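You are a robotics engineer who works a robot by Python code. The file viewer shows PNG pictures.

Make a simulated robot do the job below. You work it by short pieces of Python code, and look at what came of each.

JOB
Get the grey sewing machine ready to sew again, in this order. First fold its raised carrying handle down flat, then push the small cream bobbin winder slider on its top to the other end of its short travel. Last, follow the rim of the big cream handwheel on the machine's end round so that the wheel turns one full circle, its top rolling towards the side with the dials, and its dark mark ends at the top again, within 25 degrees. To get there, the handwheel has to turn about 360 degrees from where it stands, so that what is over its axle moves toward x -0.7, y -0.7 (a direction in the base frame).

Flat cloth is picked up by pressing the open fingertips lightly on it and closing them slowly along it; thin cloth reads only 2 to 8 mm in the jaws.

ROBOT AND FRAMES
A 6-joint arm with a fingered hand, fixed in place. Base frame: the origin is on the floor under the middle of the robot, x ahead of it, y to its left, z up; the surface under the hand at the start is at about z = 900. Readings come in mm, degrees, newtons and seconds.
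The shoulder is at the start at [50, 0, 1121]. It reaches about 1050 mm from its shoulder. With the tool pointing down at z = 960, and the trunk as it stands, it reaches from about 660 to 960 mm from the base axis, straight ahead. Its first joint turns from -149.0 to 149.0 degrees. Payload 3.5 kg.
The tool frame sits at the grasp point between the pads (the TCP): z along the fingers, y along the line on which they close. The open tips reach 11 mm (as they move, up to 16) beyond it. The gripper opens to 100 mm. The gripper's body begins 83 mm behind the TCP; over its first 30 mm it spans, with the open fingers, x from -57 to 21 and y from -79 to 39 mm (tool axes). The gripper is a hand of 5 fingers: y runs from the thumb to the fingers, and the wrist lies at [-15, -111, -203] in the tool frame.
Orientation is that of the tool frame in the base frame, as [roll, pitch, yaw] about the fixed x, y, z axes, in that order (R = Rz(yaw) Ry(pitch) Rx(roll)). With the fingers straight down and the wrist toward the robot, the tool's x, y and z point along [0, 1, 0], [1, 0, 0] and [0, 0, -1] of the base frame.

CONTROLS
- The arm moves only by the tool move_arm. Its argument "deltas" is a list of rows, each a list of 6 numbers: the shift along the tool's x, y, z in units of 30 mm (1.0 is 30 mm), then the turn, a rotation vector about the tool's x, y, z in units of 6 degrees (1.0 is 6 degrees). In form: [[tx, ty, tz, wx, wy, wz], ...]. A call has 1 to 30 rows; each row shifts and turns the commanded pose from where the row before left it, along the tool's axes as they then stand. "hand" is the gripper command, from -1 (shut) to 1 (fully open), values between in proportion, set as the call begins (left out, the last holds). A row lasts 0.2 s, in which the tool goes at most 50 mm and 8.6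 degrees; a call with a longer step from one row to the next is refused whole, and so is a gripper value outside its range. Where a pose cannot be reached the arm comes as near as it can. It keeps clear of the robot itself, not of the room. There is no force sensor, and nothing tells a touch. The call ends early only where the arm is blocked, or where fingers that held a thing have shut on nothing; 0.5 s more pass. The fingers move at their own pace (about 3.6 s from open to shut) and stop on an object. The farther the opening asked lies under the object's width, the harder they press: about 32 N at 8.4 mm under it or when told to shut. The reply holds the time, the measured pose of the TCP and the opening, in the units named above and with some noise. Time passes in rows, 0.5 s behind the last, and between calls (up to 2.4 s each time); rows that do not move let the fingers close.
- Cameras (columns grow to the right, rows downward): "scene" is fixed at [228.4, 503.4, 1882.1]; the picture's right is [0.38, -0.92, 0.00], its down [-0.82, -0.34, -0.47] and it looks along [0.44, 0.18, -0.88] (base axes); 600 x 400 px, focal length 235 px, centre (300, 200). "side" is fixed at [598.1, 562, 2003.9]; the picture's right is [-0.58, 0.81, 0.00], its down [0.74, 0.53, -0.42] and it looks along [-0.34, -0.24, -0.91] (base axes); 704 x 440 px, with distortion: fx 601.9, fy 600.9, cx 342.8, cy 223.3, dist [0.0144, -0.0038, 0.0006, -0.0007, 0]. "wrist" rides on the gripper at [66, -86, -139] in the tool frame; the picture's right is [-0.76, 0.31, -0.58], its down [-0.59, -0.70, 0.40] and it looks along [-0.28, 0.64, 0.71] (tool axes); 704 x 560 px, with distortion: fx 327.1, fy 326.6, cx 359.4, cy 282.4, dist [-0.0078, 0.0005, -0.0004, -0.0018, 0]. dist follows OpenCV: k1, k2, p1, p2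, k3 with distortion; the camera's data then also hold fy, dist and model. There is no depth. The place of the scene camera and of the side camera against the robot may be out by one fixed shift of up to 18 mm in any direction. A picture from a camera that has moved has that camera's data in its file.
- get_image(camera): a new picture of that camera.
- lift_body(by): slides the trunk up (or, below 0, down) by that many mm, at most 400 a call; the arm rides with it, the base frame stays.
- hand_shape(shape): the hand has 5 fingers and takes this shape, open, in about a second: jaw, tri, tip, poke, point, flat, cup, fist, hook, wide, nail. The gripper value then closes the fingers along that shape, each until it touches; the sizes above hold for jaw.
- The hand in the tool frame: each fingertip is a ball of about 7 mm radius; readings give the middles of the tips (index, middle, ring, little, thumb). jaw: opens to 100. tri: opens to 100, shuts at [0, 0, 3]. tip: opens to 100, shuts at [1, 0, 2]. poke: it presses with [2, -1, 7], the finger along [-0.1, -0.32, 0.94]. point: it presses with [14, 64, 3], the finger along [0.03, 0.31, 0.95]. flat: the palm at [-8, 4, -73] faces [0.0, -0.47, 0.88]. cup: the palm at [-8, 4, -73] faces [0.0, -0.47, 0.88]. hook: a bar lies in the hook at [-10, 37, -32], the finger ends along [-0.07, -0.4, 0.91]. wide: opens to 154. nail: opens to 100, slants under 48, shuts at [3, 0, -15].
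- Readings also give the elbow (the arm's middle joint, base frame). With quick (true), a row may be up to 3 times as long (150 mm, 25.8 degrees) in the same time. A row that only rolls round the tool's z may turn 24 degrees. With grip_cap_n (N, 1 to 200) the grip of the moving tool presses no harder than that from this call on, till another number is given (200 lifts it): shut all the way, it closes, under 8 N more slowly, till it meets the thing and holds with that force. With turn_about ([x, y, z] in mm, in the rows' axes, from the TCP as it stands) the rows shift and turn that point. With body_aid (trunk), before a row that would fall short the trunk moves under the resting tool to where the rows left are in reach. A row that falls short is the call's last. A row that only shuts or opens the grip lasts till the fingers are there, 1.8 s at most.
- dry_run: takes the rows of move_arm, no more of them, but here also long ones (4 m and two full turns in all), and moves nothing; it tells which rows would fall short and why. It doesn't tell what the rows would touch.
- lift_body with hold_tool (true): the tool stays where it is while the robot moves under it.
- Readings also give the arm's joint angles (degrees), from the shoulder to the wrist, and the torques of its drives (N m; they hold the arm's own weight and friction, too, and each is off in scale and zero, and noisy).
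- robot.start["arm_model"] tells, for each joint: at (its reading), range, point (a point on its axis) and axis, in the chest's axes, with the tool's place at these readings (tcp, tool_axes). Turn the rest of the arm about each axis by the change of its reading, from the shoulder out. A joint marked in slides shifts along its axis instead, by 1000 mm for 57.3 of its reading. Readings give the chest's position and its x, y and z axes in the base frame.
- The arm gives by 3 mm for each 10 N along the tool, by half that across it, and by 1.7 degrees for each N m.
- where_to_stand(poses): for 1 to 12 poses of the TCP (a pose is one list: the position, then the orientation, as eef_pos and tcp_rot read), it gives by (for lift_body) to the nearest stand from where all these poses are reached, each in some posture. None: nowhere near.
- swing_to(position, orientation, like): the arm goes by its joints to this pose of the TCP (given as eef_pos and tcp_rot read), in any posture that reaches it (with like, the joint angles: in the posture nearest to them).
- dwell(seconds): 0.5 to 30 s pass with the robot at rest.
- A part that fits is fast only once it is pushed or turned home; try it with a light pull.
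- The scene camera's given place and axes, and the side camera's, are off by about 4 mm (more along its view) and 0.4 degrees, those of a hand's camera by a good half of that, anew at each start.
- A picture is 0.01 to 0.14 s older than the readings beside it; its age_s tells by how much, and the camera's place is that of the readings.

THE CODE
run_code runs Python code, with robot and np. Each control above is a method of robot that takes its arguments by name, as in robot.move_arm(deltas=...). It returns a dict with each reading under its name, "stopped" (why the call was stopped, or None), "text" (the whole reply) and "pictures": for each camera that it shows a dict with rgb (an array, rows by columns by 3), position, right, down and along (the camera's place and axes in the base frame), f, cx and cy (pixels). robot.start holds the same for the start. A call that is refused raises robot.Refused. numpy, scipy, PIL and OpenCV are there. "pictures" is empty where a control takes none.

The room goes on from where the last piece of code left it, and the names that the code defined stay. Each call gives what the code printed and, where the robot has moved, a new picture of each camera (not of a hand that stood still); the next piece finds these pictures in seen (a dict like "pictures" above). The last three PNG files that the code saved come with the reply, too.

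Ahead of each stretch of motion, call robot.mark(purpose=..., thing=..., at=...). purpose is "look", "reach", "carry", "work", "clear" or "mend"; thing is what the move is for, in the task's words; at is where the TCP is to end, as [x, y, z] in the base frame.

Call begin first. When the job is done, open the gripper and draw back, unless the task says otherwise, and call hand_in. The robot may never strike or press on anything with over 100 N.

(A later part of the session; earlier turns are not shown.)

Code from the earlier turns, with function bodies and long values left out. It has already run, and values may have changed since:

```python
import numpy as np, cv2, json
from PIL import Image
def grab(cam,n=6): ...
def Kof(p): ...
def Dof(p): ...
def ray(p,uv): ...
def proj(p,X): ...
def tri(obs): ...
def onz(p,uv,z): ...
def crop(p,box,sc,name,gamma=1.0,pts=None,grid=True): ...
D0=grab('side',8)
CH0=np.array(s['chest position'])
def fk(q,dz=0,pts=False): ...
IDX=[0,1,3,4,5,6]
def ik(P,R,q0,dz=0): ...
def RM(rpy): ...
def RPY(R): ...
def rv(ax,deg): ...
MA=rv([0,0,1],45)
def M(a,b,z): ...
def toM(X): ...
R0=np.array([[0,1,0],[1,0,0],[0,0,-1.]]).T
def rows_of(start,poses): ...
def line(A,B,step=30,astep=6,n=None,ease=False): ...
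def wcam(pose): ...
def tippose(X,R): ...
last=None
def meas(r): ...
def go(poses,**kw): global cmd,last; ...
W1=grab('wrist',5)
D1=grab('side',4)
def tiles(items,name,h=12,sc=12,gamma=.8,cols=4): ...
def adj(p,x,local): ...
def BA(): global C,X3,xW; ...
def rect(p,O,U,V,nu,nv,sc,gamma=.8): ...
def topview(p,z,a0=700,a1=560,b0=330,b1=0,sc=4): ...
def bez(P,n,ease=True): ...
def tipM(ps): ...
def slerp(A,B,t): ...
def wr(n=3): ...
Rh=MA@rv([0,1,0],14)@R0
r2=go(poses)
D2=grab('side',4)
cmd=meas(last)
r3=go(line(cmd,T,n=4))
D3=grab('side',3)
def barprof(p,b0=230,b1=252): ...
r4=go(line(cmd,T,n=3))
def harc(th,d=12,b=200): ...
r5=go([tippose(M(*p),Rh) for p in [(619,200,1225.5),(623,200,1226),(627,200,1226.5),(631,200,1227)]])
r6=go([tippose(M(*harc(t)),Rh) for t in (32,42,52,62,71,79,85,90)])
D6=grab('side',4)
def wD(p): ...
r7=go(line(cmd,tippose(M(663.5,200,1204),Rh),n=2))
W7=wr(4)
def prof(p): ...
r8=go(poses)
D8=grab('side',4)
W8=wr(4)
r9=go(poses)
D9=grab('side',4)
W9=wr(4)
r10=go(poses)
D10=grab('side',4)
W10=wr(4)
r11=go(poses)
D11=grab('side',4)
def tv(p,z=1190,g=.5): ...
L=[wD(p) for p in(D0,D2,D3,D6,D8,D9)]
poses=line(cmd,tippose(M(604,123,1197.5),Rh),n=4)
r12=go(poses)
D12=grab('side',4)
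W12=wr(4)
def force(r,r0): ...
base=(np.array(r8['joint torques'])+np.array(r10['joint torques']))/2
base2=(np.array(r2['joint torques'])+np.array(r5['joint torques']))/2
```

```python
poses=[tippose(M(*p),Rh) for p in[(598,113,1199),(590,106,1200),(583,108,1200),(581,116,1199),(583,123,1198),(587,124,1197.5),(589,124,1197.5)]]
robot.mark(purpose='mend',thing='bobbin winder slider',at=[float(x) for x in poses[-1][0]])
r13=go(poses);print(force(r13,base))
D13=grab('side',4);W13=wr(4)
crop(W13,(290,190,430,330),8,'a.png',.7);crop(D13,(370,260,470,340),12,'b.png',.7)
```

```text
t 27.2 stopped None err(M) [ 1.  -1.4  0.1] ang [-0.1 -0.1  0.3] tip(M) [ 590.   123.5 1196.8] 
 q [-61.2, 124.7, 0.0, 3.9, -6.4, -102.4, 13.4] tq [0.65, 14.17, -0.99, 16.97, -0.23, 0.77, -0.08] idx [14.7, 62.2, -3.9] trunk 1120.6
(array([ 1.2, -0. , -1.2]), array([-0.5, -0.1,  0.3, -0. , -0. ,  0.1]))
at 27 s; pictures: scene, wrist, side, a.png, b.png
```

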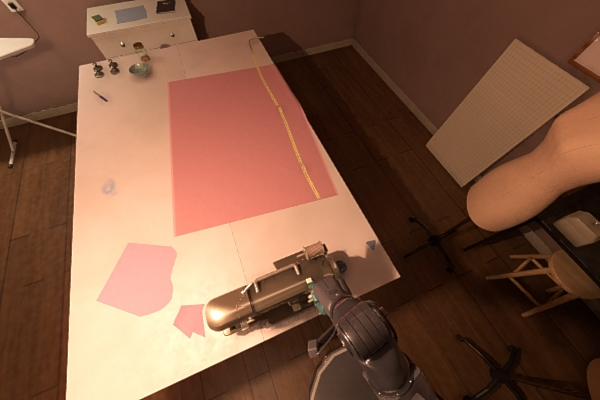

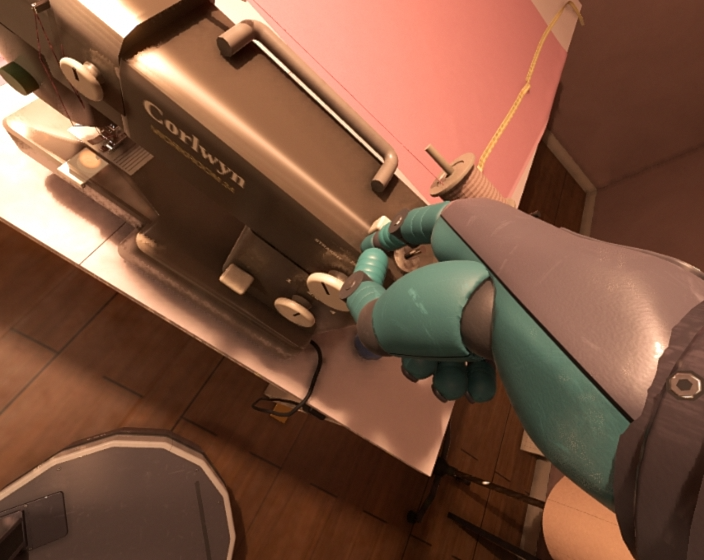

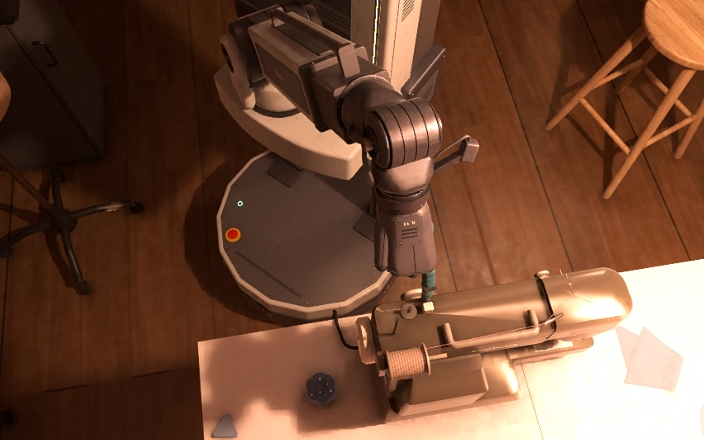

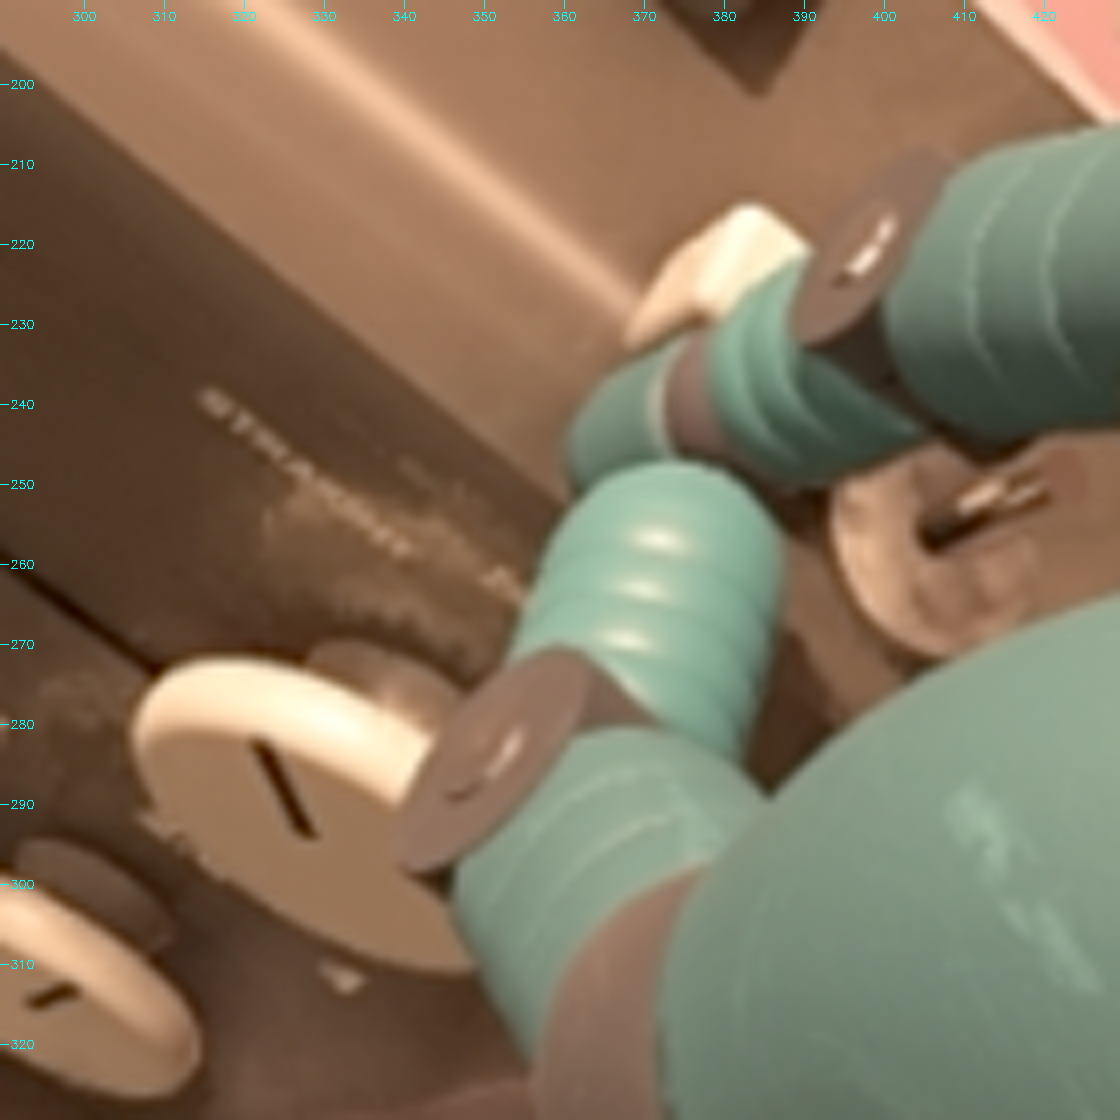

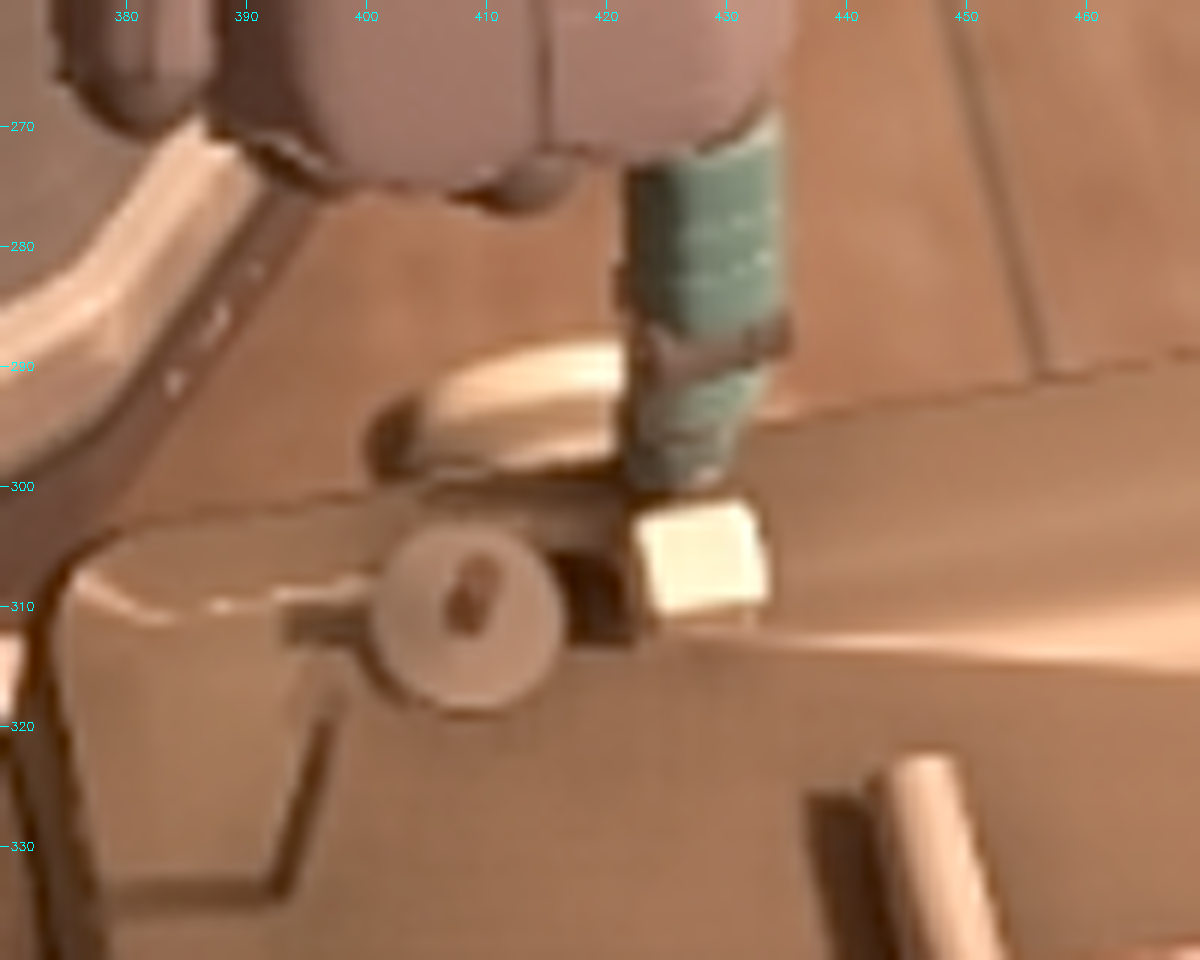

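```python
poses=line(cmd,tippose(M(604,123,1198),Rh),n=5)
robot.mark(purpose='work',thing='bobbin winder slider',at=[float(x) for x in poses[-1][0]])
r14=go(poses);print(force(r14,r13))
D14=grab('side',4);W14=wr(4)
crop(W14,(290,190,430,330),8,'a.png',.7);crop(D14,(370,260,470,340),12,'b.png',.7)
```

```text
t 28.6 stopped None err(M) [-0.1  0.1  0.2] ang [-0.1 -0.1  0.3] tip(M) [ 606.   123.3 1197.3] 
 q [-60.8, 124.0, 0.0, 4.6, -6.2, -101.7, 13.1] tq [1.61, 15.42, -1.92, 15.99, -0.24, 0.83, -0.07] idx [14.0, 64.3, -4.3] trunk 1120.6
(array([-0.7, -0.5,  1.6]), array([ 0.8,  0.2, -1.2,  0.1,  0.1,  0. ]))
at 29 s; pictures: scene, wrist, side, a.png, b.png
```

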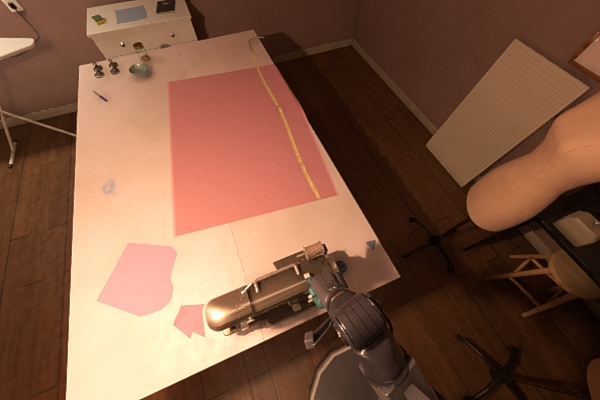

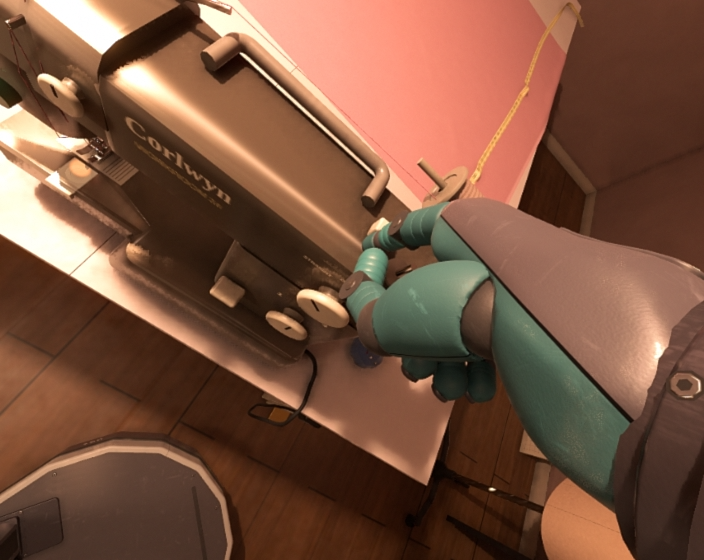

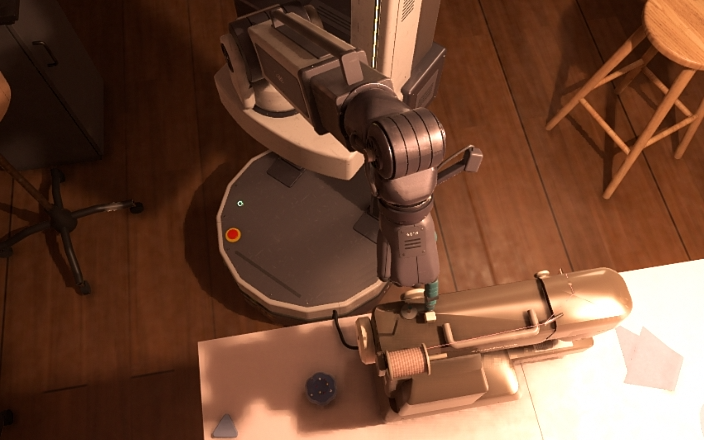

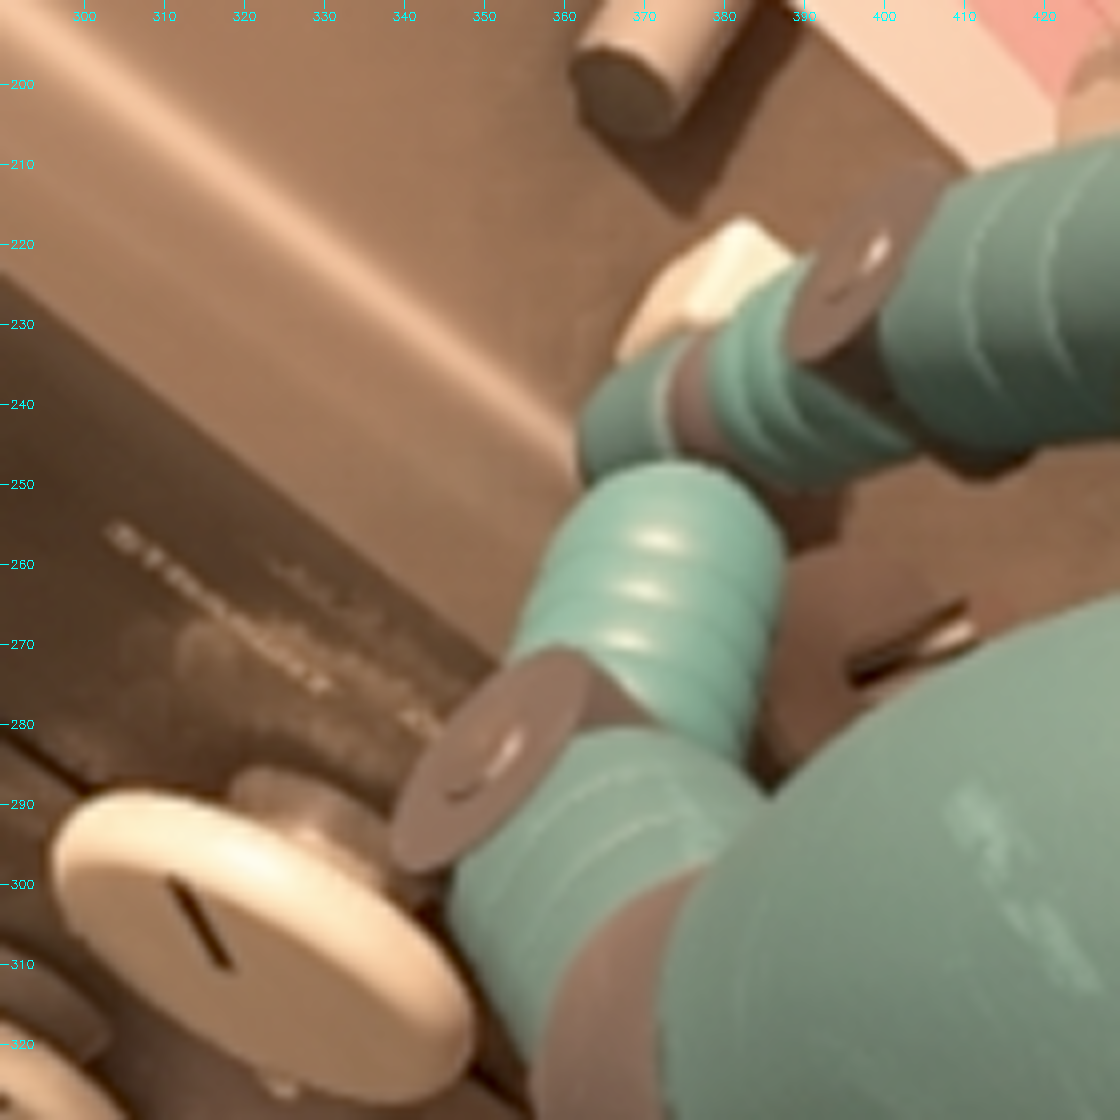

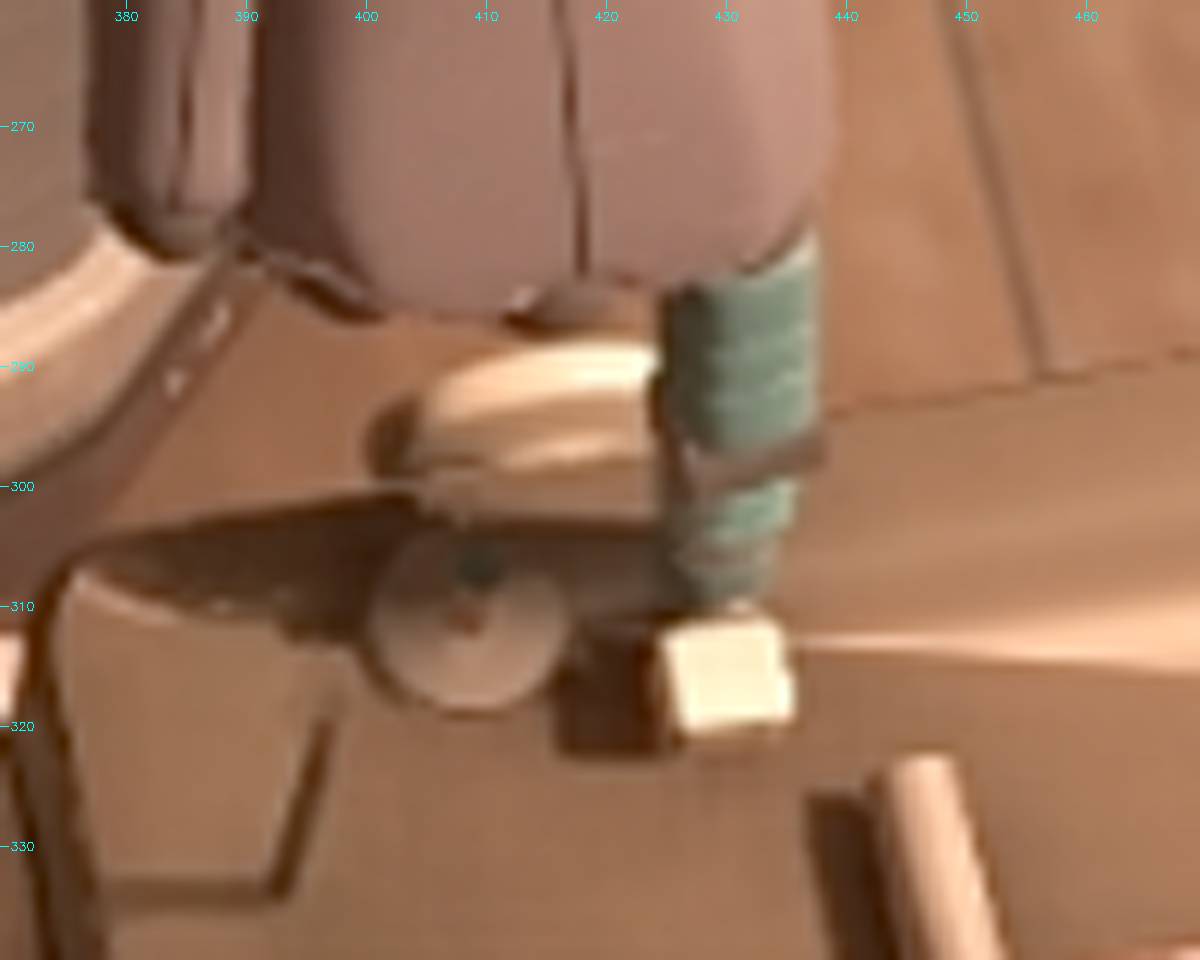

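```python
def slpos(p):
    im=rect(wD(p),M(590,116,1203),M(1,0,0),M(0,1,0),50,12,4,1).astype(float)[...,1].mean(0)
    i=np.where(im>0.5*(im.max()+110))[0];return 590+i.min()/4,590+i.max()/4
r15=go(line(cmd,tippose(M(613,123,1198.5),Rh),n=3));print(force(r15,r13))
D15=grab('side',4);W15=wr(4)
print(slpos(D0),slpos(D14),slpos(D15))
crop(D15,(370,260,470,340),12,'b.png',.7)
```

```text
t 29.7 stopped None err(M) [-1.7 -0.1  0.6] ang [-0.1 -0.1  0.4] tip(M) [ 604.   121.5 1197.7] 
 q [-60.5, 123.4, 0.0, 5.1, -6.0, -101.1, 12.8] tq [2.07, 14.14, -0.55, 17.48, -0.43, 1.54, 0.04] idx [12.4, 55.4, -1.6] trunk 1120.6
(array([ 3.2, -0.2, -0.4]), array([ 0.8,  0.4, -1.8,  0.1,  0.1,  0. ]))
(np.float64(599.5), np.float64(610.25)) (np.float64(613.75), np.float64(624.5)) (np.float64(613.75), np.float64(624.5))
at 30 s; pictures: scene, wrist, side, b.png
```

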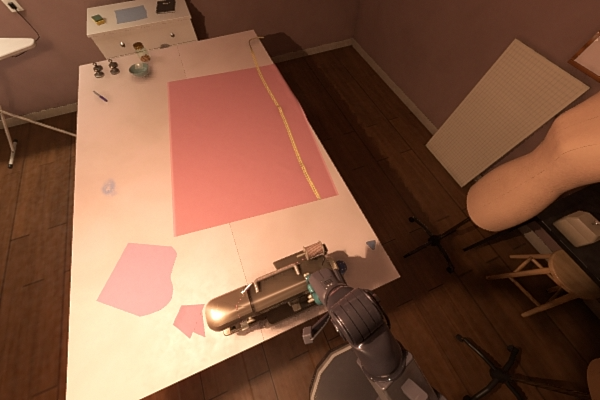

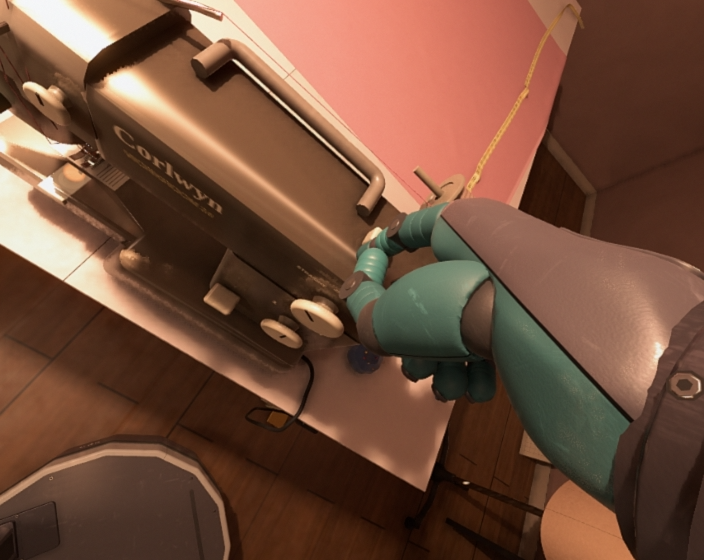

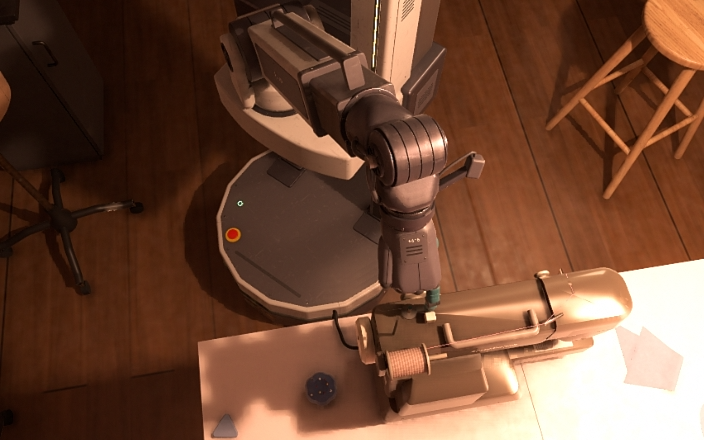

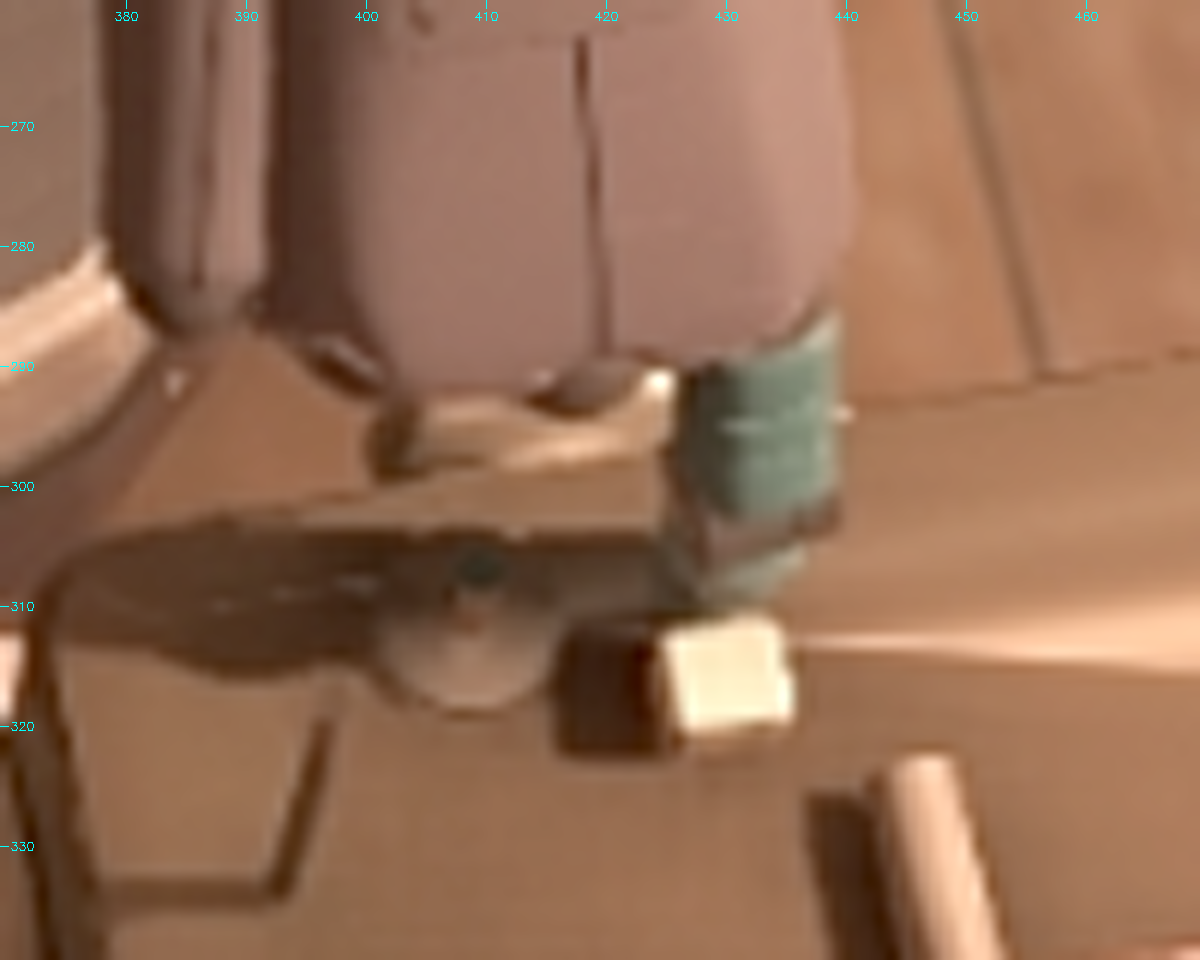

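```python
Rw=MA@rv([1,0,0],90)@rv([0,1,0],17)@R0
print(toM(Rw.T).round(2).tolist())
pre=[tippose(M(601,123,1201),Rh),tippose(M(595,122,1213),Rh)]
pts,ts=bez([(595,122,1213),(592,118,1275),(612,-55,1275),(622,-40,1140),(622,-18,1113)],16)
poses=pre+[tippose(M(*p),slerp(Rh,Rw,(i+.5)/15.5)) for i,p in enumerate(pts)]
q=last['joint angles']
HP=np.array([[-58,30,-30],[-58,-20,-30],[18,32,-15],[-25,15,-10]])
for ps in poses:
    q=ik(*ps,q);print(tipM(ps),q,toM(ps[0]+HP@ps[1].T).round(0).tolist())
print(robot.dry_run(deltas=rows_of(cmd,poses))['text'])
for t in range(0,360,45):
    ps=tippose(M(622+25*np.sin(np.radians(t)),18,1137-25*np.cos(np.radians(t))),Rw);print(t,ik(*ps,q))
```

```text
[[-0.0, 0.0, 1.0], [0.96, 0.29, -0.0], [-0.29, 0.96, -0.0]]
[ 601.  123. 1201.] [ -61.1  124.     0.     4.6   -6.4 -101.8   13.6] [[576.0, 51.0, 1233.0], [528.0, 51.0, 1245.0], [574.0, 127.0, 1218.0], [557.0, 84.0, 1218.0]]
[ 595.  122. 1213.] [ -61.2  125.4    0.     4.7   -6.4 -103.1   13.5] [[570.0, 50.0, 1245.0], [522.0, 50.0, 1257.0], [568.0, 126.0, 1230.0], [551.0, 83.0, 1230.0]]
[ 594.8  121.  1219. ] [ -59.6  126.     0.     4.7   -3.1 -103.    13.8] [[570.0, 47.0, 1248.0], [522.0, 47.0, 1260.0], [568.0, 124.0, 1237.0], [551.0, 81.0, 1234.0]]
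[ 594.8  116.8 1227.9] [ -56.1  126.6    0.     4.6    3.7 -102.5   14.3] [[570.0, 41.0, 1249.0], [522.0, 38.0, 1261.0], [568.0, 118.0, 1246.0], [551.0, 75.0, 1239.0]]
[ 595.4  107.4 1237.3] [ -52.   127.     0.     4.5   10.9 -102.2   14.2] [[571.0, 29.0, 1251.0], [523.0, 26.0, 1263.0], [569.0, 107.0, 1255.0], [551.0, 65.0, 1244.0]]
[ 596.7   92.6 1244.7] [ -47.2  126.9    0.     4.4   18.4 -101.8   13.7] [[573.0, 13.0, 1250.0], [524.0, 9.0, 1262.0], [570.0, 90.0, 1263.0], [553.0, 50.0, 1247.0]]
[ 598.8   73.8 1248.5] [ -42.1  126.     0.     4.2   26.  -101.5   12.7] [[575.0, -6.0, 1246.0], [527.0, -12.0, 1257.0], [572.0, 69.0, 1266.0], [555.0, 31.0, 1247.0]]
[ 601.5   52.5 1247.8] [ -37.   124.3    0.     4.1   33.4 -101.1   11.3] [[578.0, -26.0, 1237.0], [530.0, -33.0, 1248.0], [575.0, 46.0, 1265.0], [558.0, 10.0, 1242.0]]
[ 604.7   30.6 1241.9] [ -32.2  121.8    0.     4.    40.6 -100.7    9.6] [[581.0, -47.0, 1224.0], [533.0, -55.0, 1234.0], [578.0, 23.0, 1258.0], [561.0, -11.0, 1232.0]]
[ 608.2   10.1 1230.8] [ -28.   118.4    0.     3.8   47.3 -100.2    7.7] [[585.0, -65.0, 1205.0], [537.0, -75.0, 1214.0], [582.0, 0.0, 1246.0], [565.0, -31.0, 1216.0]]
[ 611.6   -7.1 1215. ] [-24.6 114.5   0.    3.7  53.4 -99.5   5.7] [[588.0, -79.0, 1182.0], [540.0, -90.0, 1190.0], [586.0, -19.0, 1230.0], [568.0, -46.0, 1197.0]]
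[ 614.8  -19.4 1195.9] [-22.1 110.1   0.    3.5  59.  -98.6   3.7] [[592.0, -88.0, 1155.0], [544.0, -100.0, 1163.0], [589.0, -32.0, 1209.0], [571.0, -57.0, 1174.0]]
[ 617.4  -26.5 1175.8] [-20.5 105.5   0.    3.3  64.3 -97.7   1.8] [[594.0, -91.0, 1129.0], [546.0, -103.0, 1135.0], [591.0, -41.0, 1188.0], [574.0, -62.0, 1150.0]]
[ 619.3  -28.9 1156.8] [-19.6 101.    0.    3.1  69.4 -96.8   0.1] [[596.0, -88.0, 1103.0], [548.0, -101.0, 1109.0], [593.0, -44.0, 1167.0], [576.0, -61.0, 1128.0]]
[ 620.7  -28.  1140.3] [-19.2  96.7   0.    3.   74.4 -96.1  -1.4] [[598.0, -82.0, 1081.0], [550.0, -95.0, 1085.0], [595.0, -45.0, 1149.0], [577.0, -57.0, 1108.0]]
[ 621.5  -25.1 1127.2] [-19.2  92.7   0.    2.9  79.4 -95.5  -2.6] [[598.0, -72.0, 1063.0], [551.0, -87.0, 1066.0], [596.0, -42.0, 1135.0], [578.0, -51.0, 1092.0]]
[ 621.9  -21.3 1118.1] [-19.5  89.1   0.    2.9  84.5 -95.1  -3.5] [[599.0, -62.0, 1050.0], [551.0, -76.0, 1051.0], [596.0, -39.0, 1124.0], [579.0, -44.0, 1081.0]]
[ 622.  -18. 1113.] [-20.   85.9   0.    2.9  89.6 -95.   -4.1] [[599.0, -52.0, 1041.0], [551.0, -66.0, 1041.0], [596.0, -37.0, 1117.0], [579.0, -37.0, 1074.0]]
every row is in reach
fingertips at the last pose, as now bent (base frame): [[447.0, 423.0, 1112.0], [451.0, 337.0, 1089.0], [454.0, 332.0, 1076.0], [460.0, 332.0, 1065.0], [456.0, 389.0, 1117.0]]
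0 [-23.7  85.7   0.    2.1  89.9 -91.3  -4.3]
45 [-24.3  86.6   0.    3.   90.  -90.6  -3.4]
90 [-24.6  88.5   0.    3.4  90.  -90.4  -1.5]
135 [-24.3  90.4   0.    3.   90.  -90.6   0.4]
180 [-23.7  91.3   0.    2.   90.  -91.3   1.3]
225 [-22.9  90.5   0.    1.1  90.  -92.1   0.5]
270 [-22.6  88.4   0.    0.7  89.9 -92.4  -1.6]
315 [-22.9  86.4   0.    1.1  89.9 -92.1  -3.6]
at 30 s; pictures: scene, wrist, side
```

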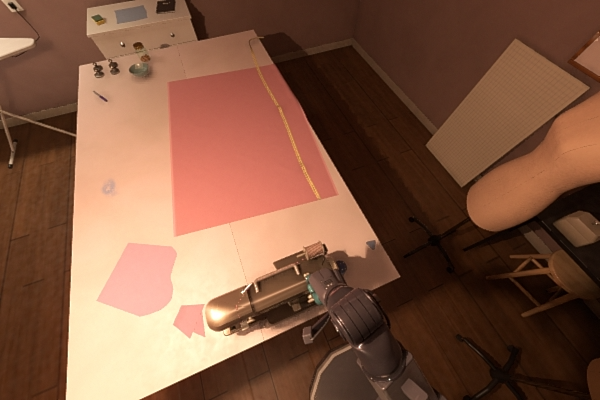

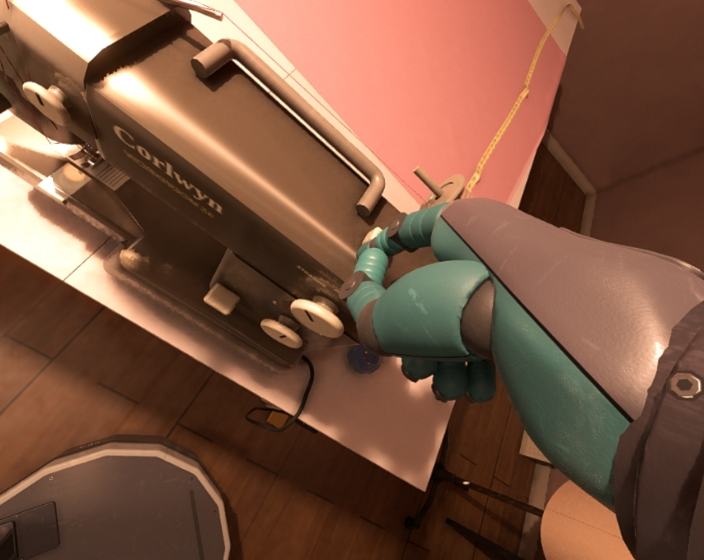

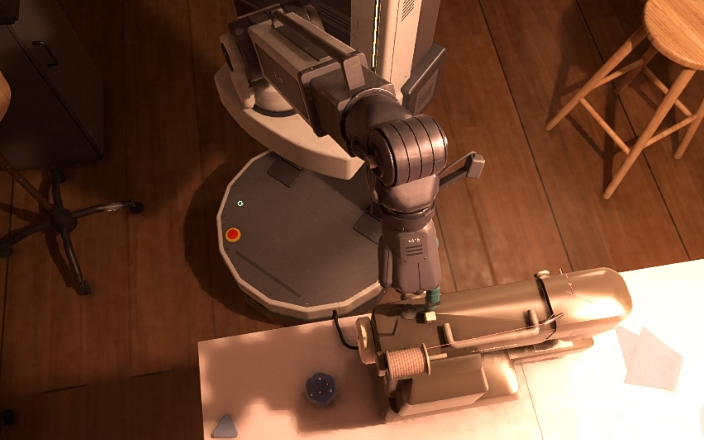

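```python
Rw=MA@rv([1,0,0],90)@rv([0,1,0],13)@R0
pts,ts=bez([(595,122,1213),(592,118,1275),(612,-55,1275),(622,-45,1140),(622,-20,1112)],16)
poses=pre+[tippose(M(*p),slerp(Rh,Rw,(i+.5)/15.5)) for i,p in enumerate(pts)]
robot.mark(purpose='reach',thing='handwheel',at=[float(x) for x in poses[-1][0]])
r16=go(poses)
D16=grab('side',4);W16r=grab('wrist',5);W16=adj(W16r,xW,1);S16=grab('scene',4)
print(slpos(D16))
u,v=proj(W16,M(622,22,1137))[0].astype(int)
crop(W16,(u-75,v-75,u+75,v+75),8,'a.png',.6);crop(D16,(300,280,460,390),8,'b.png',.7)
```

```text
t 33.9 stopped None err(M) [ 1.4 -1.2  1.2] ang [0.1 0.1 0.1] tip(M) [ 623.5  -19.8 1113.8] 
 q [-19.7, 85.9, 0.0, 2.0, 90.1, -91.4, -4.1] tq [1.0, 16.6, -1.32, 0.35, 0.97, -0.02, -0.14] idx [14.7, 62.4, -3.4] trunk 1120.6
(np.float64(613.5), np.float64(624.5))
at 34 s; pictures: scene, wrist, side, a.png, b.png
```

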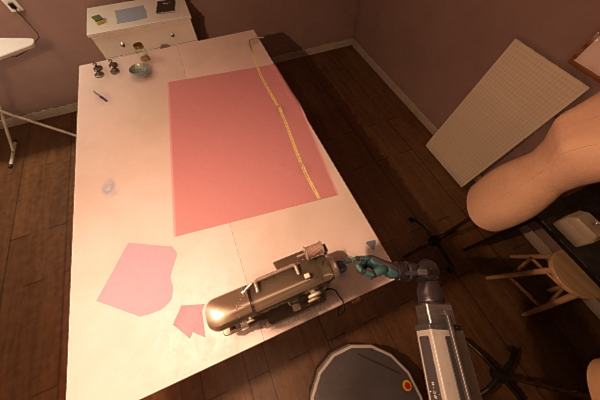

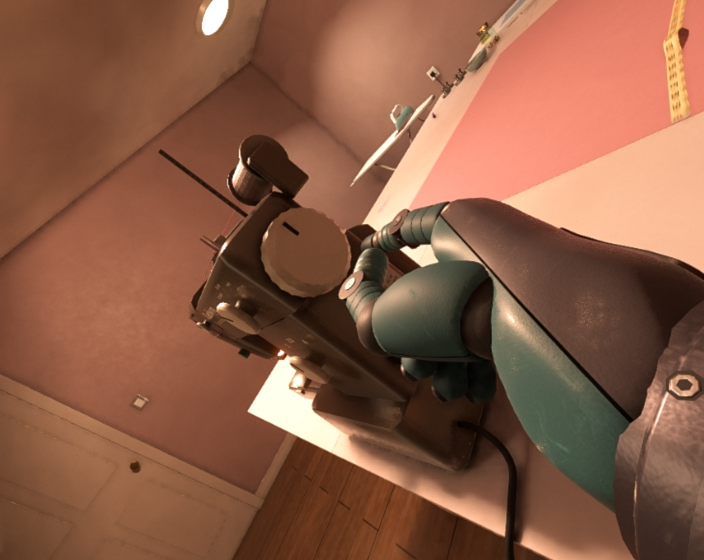

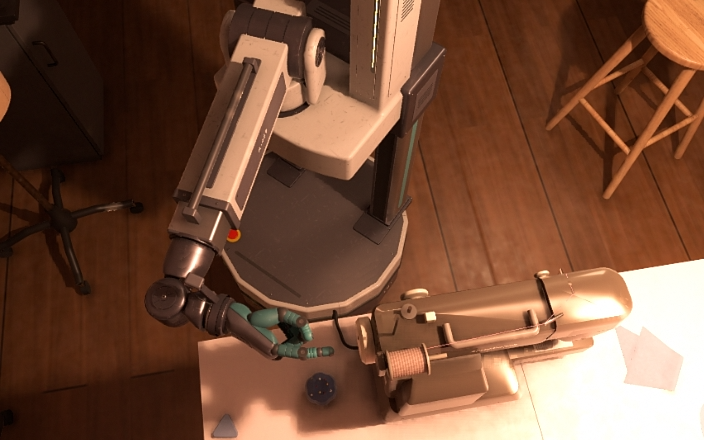

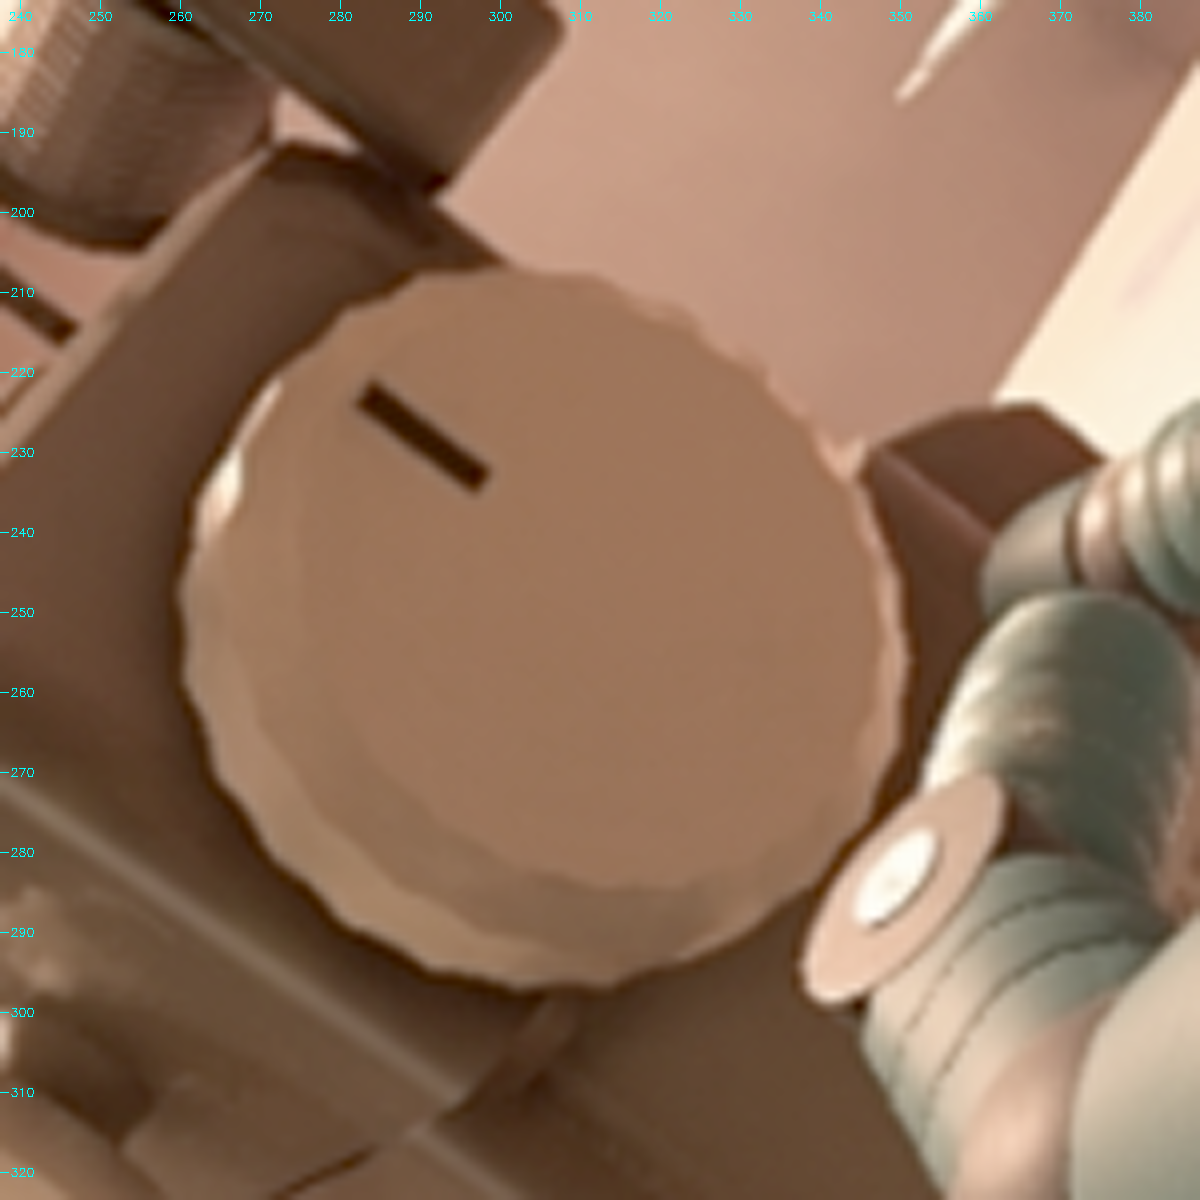

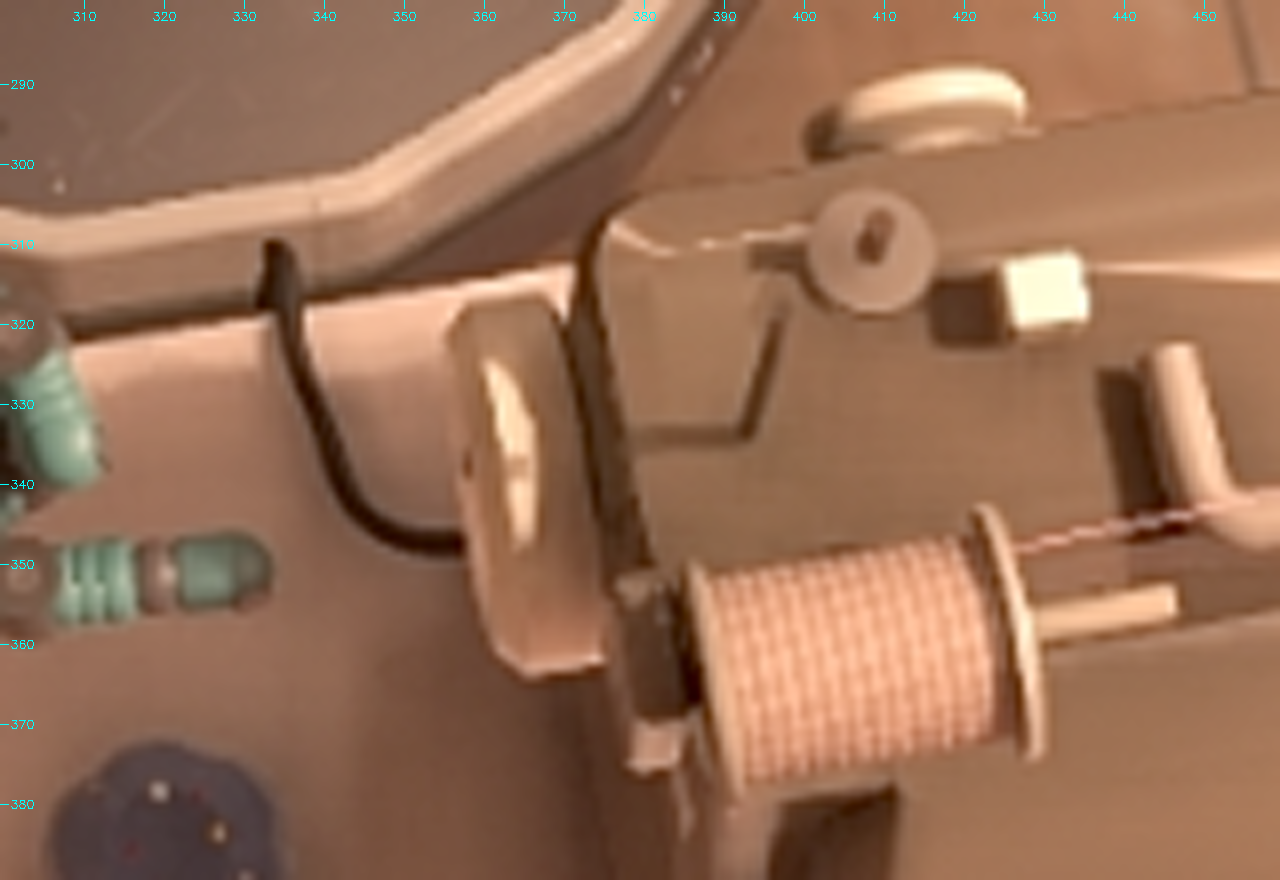

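```python
def face(p,b=22.5,ca=622,cz=1140,h=45,sc=10,g=.6,st=None):
    im=rect(p,M(ca-h,b,cz+h),M(1,0,0),np.array([0,0,-1.]),2*h,2*h,sc,g)
    if st: im=np.clip((im.astype(float)-np.median(im[int(h*sc*.8):int(h*sc*1.2),int(h*sc*.8):int(h*sc*1.2)],axis=(0,1)))*st+128,0,255).astype(np.uint8)
    for a in range((int(ca-h)//10+1)*10,int(ca+h),10): x=int((a-ca+h)*sc);cv2.line(im,(x,0),(x,8),(0,255,255));cv2.putText(im,str(a),(x-12,20),0,.4,(0,255,255))
    for z in range((int(cz-h)//10+1)*10,int(cz+h),10): y=int((cz+h-z)*sc);cv2.line(im,(0,y),(8,y),(0,255,255));cv2.putText(im,str(z),(10,y+4),0,.4,(0,255,255))
    return im
tip16=meas(r16)[0]+meas(r16)[1]@r16['fingertips'][0]
print(proj(C['D'],tip16),proj(W16,tip16))
X,e=tri([(C['D'],(358,337.3)),(W16,(283,222.3))]);print(toM(X),e)
X,e=tri([(C['D'],(358,337.3)),(W16,(283,222.3)),(C['W1'],(332.8,353.5))]);print(toM(X),e)
Image.fromarray(face(W16,st=6)).save('a.png')
crop(W16,(140,120,330,300),6,'b.png',.6,pts=proj(W16,[X3[k] for k in('bobbin pin','bobbin','rod','pin tip')]))
o,d=ray(W16,(160,151));o=toM(o);d=toM(d)
for b in(55,60,68.6,80):print(o+d*(b-o[1])/d[1])
```

```text
[[329.2 350.8]] [[368.3 250.1]]
[ 623.7   22.  1165.8] [0.7, 0.7]
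[ 623.5   22.1 1165.5] [0.5, 0.9, 0.5]
[ 627.2   55.  1261.7]
[ 629.7   60.  1263.7]
[ 633.9   68.6 1267.1]
[ 639.5   80.  1271.6]
at 34 s; pictures: a.png, b.png
```

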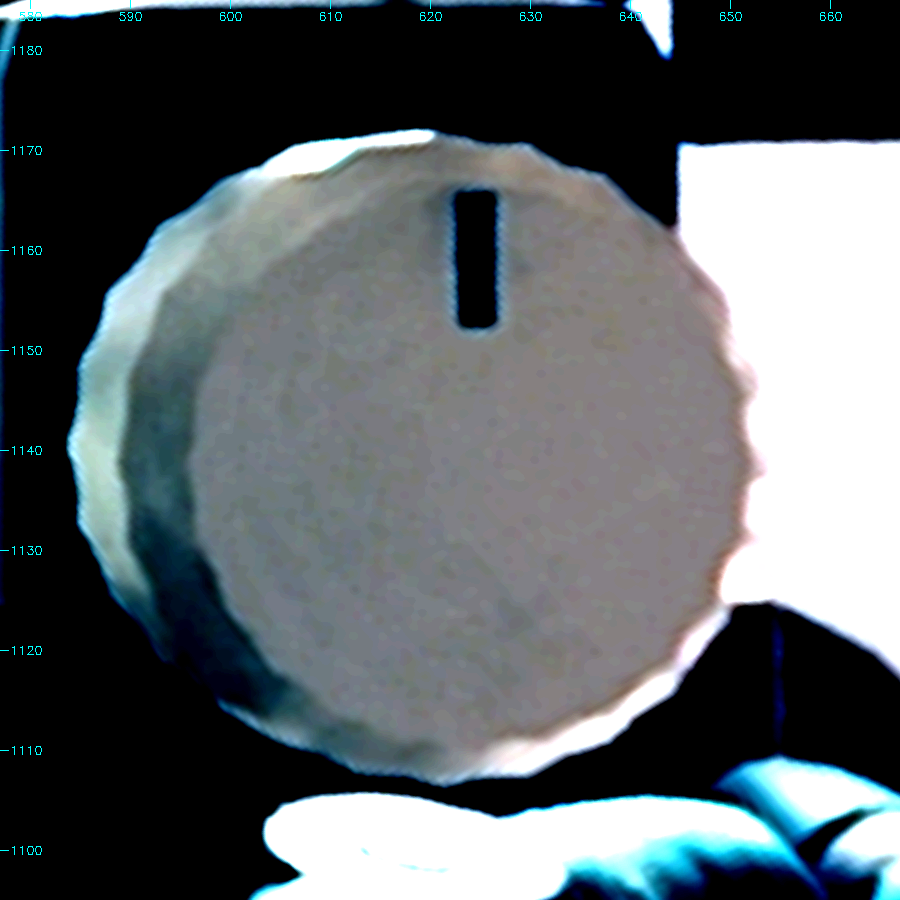

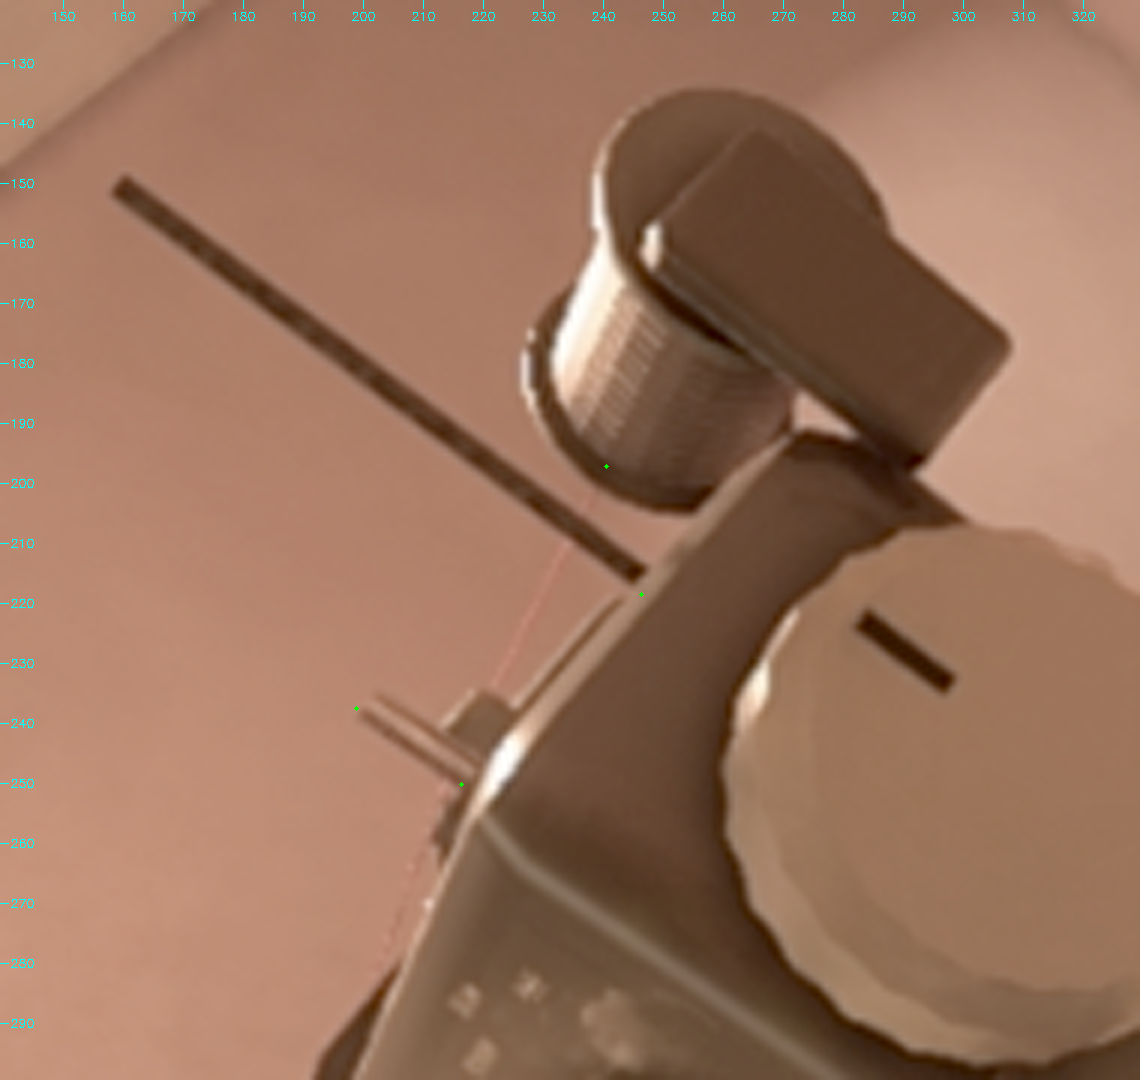

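```python
CA_,CZ_,RR=622.0,1137.0,23.5
def wp(t,b=19.5): return tippose(M(CA_+RR*np.sin(np.radians(t)),b,CZ_-RR*np.cos(np.radians(t))),Rw)
poses=[wp(0,b) for b in(-10,1,9,14,17.5,19.5)]
robot.mark(purpose='reach',thing='handwheel',at=[float(x) for x in poses[-1][0]])
r17=go(poses);print(force(r17,r16))
D17=grab('side',3);W17=wr(3)
Image.fromarray(face(W17)).save('a.png');crop(D17,(300,280,460,390),8,'b.png',.7)
```

```text
t 35.6 stopped None err(M) [ 0.3 -2.8  1.8] ang [ 0.2  0.2 -0.5] tip(M) [ 622.4   17.4 1115.5] 
 q [-23.6, 85.9, 0.0, 0.9, 90.5, -87.0, -4.0] tq [-2.09, 15.66, -1.53, -0.21, 1.07, -0.26, -0.21] idx [14.2, 62.3, -3.3] trunk 1120.3
(array([1.8, 5.3, 1. ]), array([-0.1, -1.4, -0.2,  0. ,  0. , -0. ]))
at 36 s; pictures: scene, wrist, side, a.png, b.png
```

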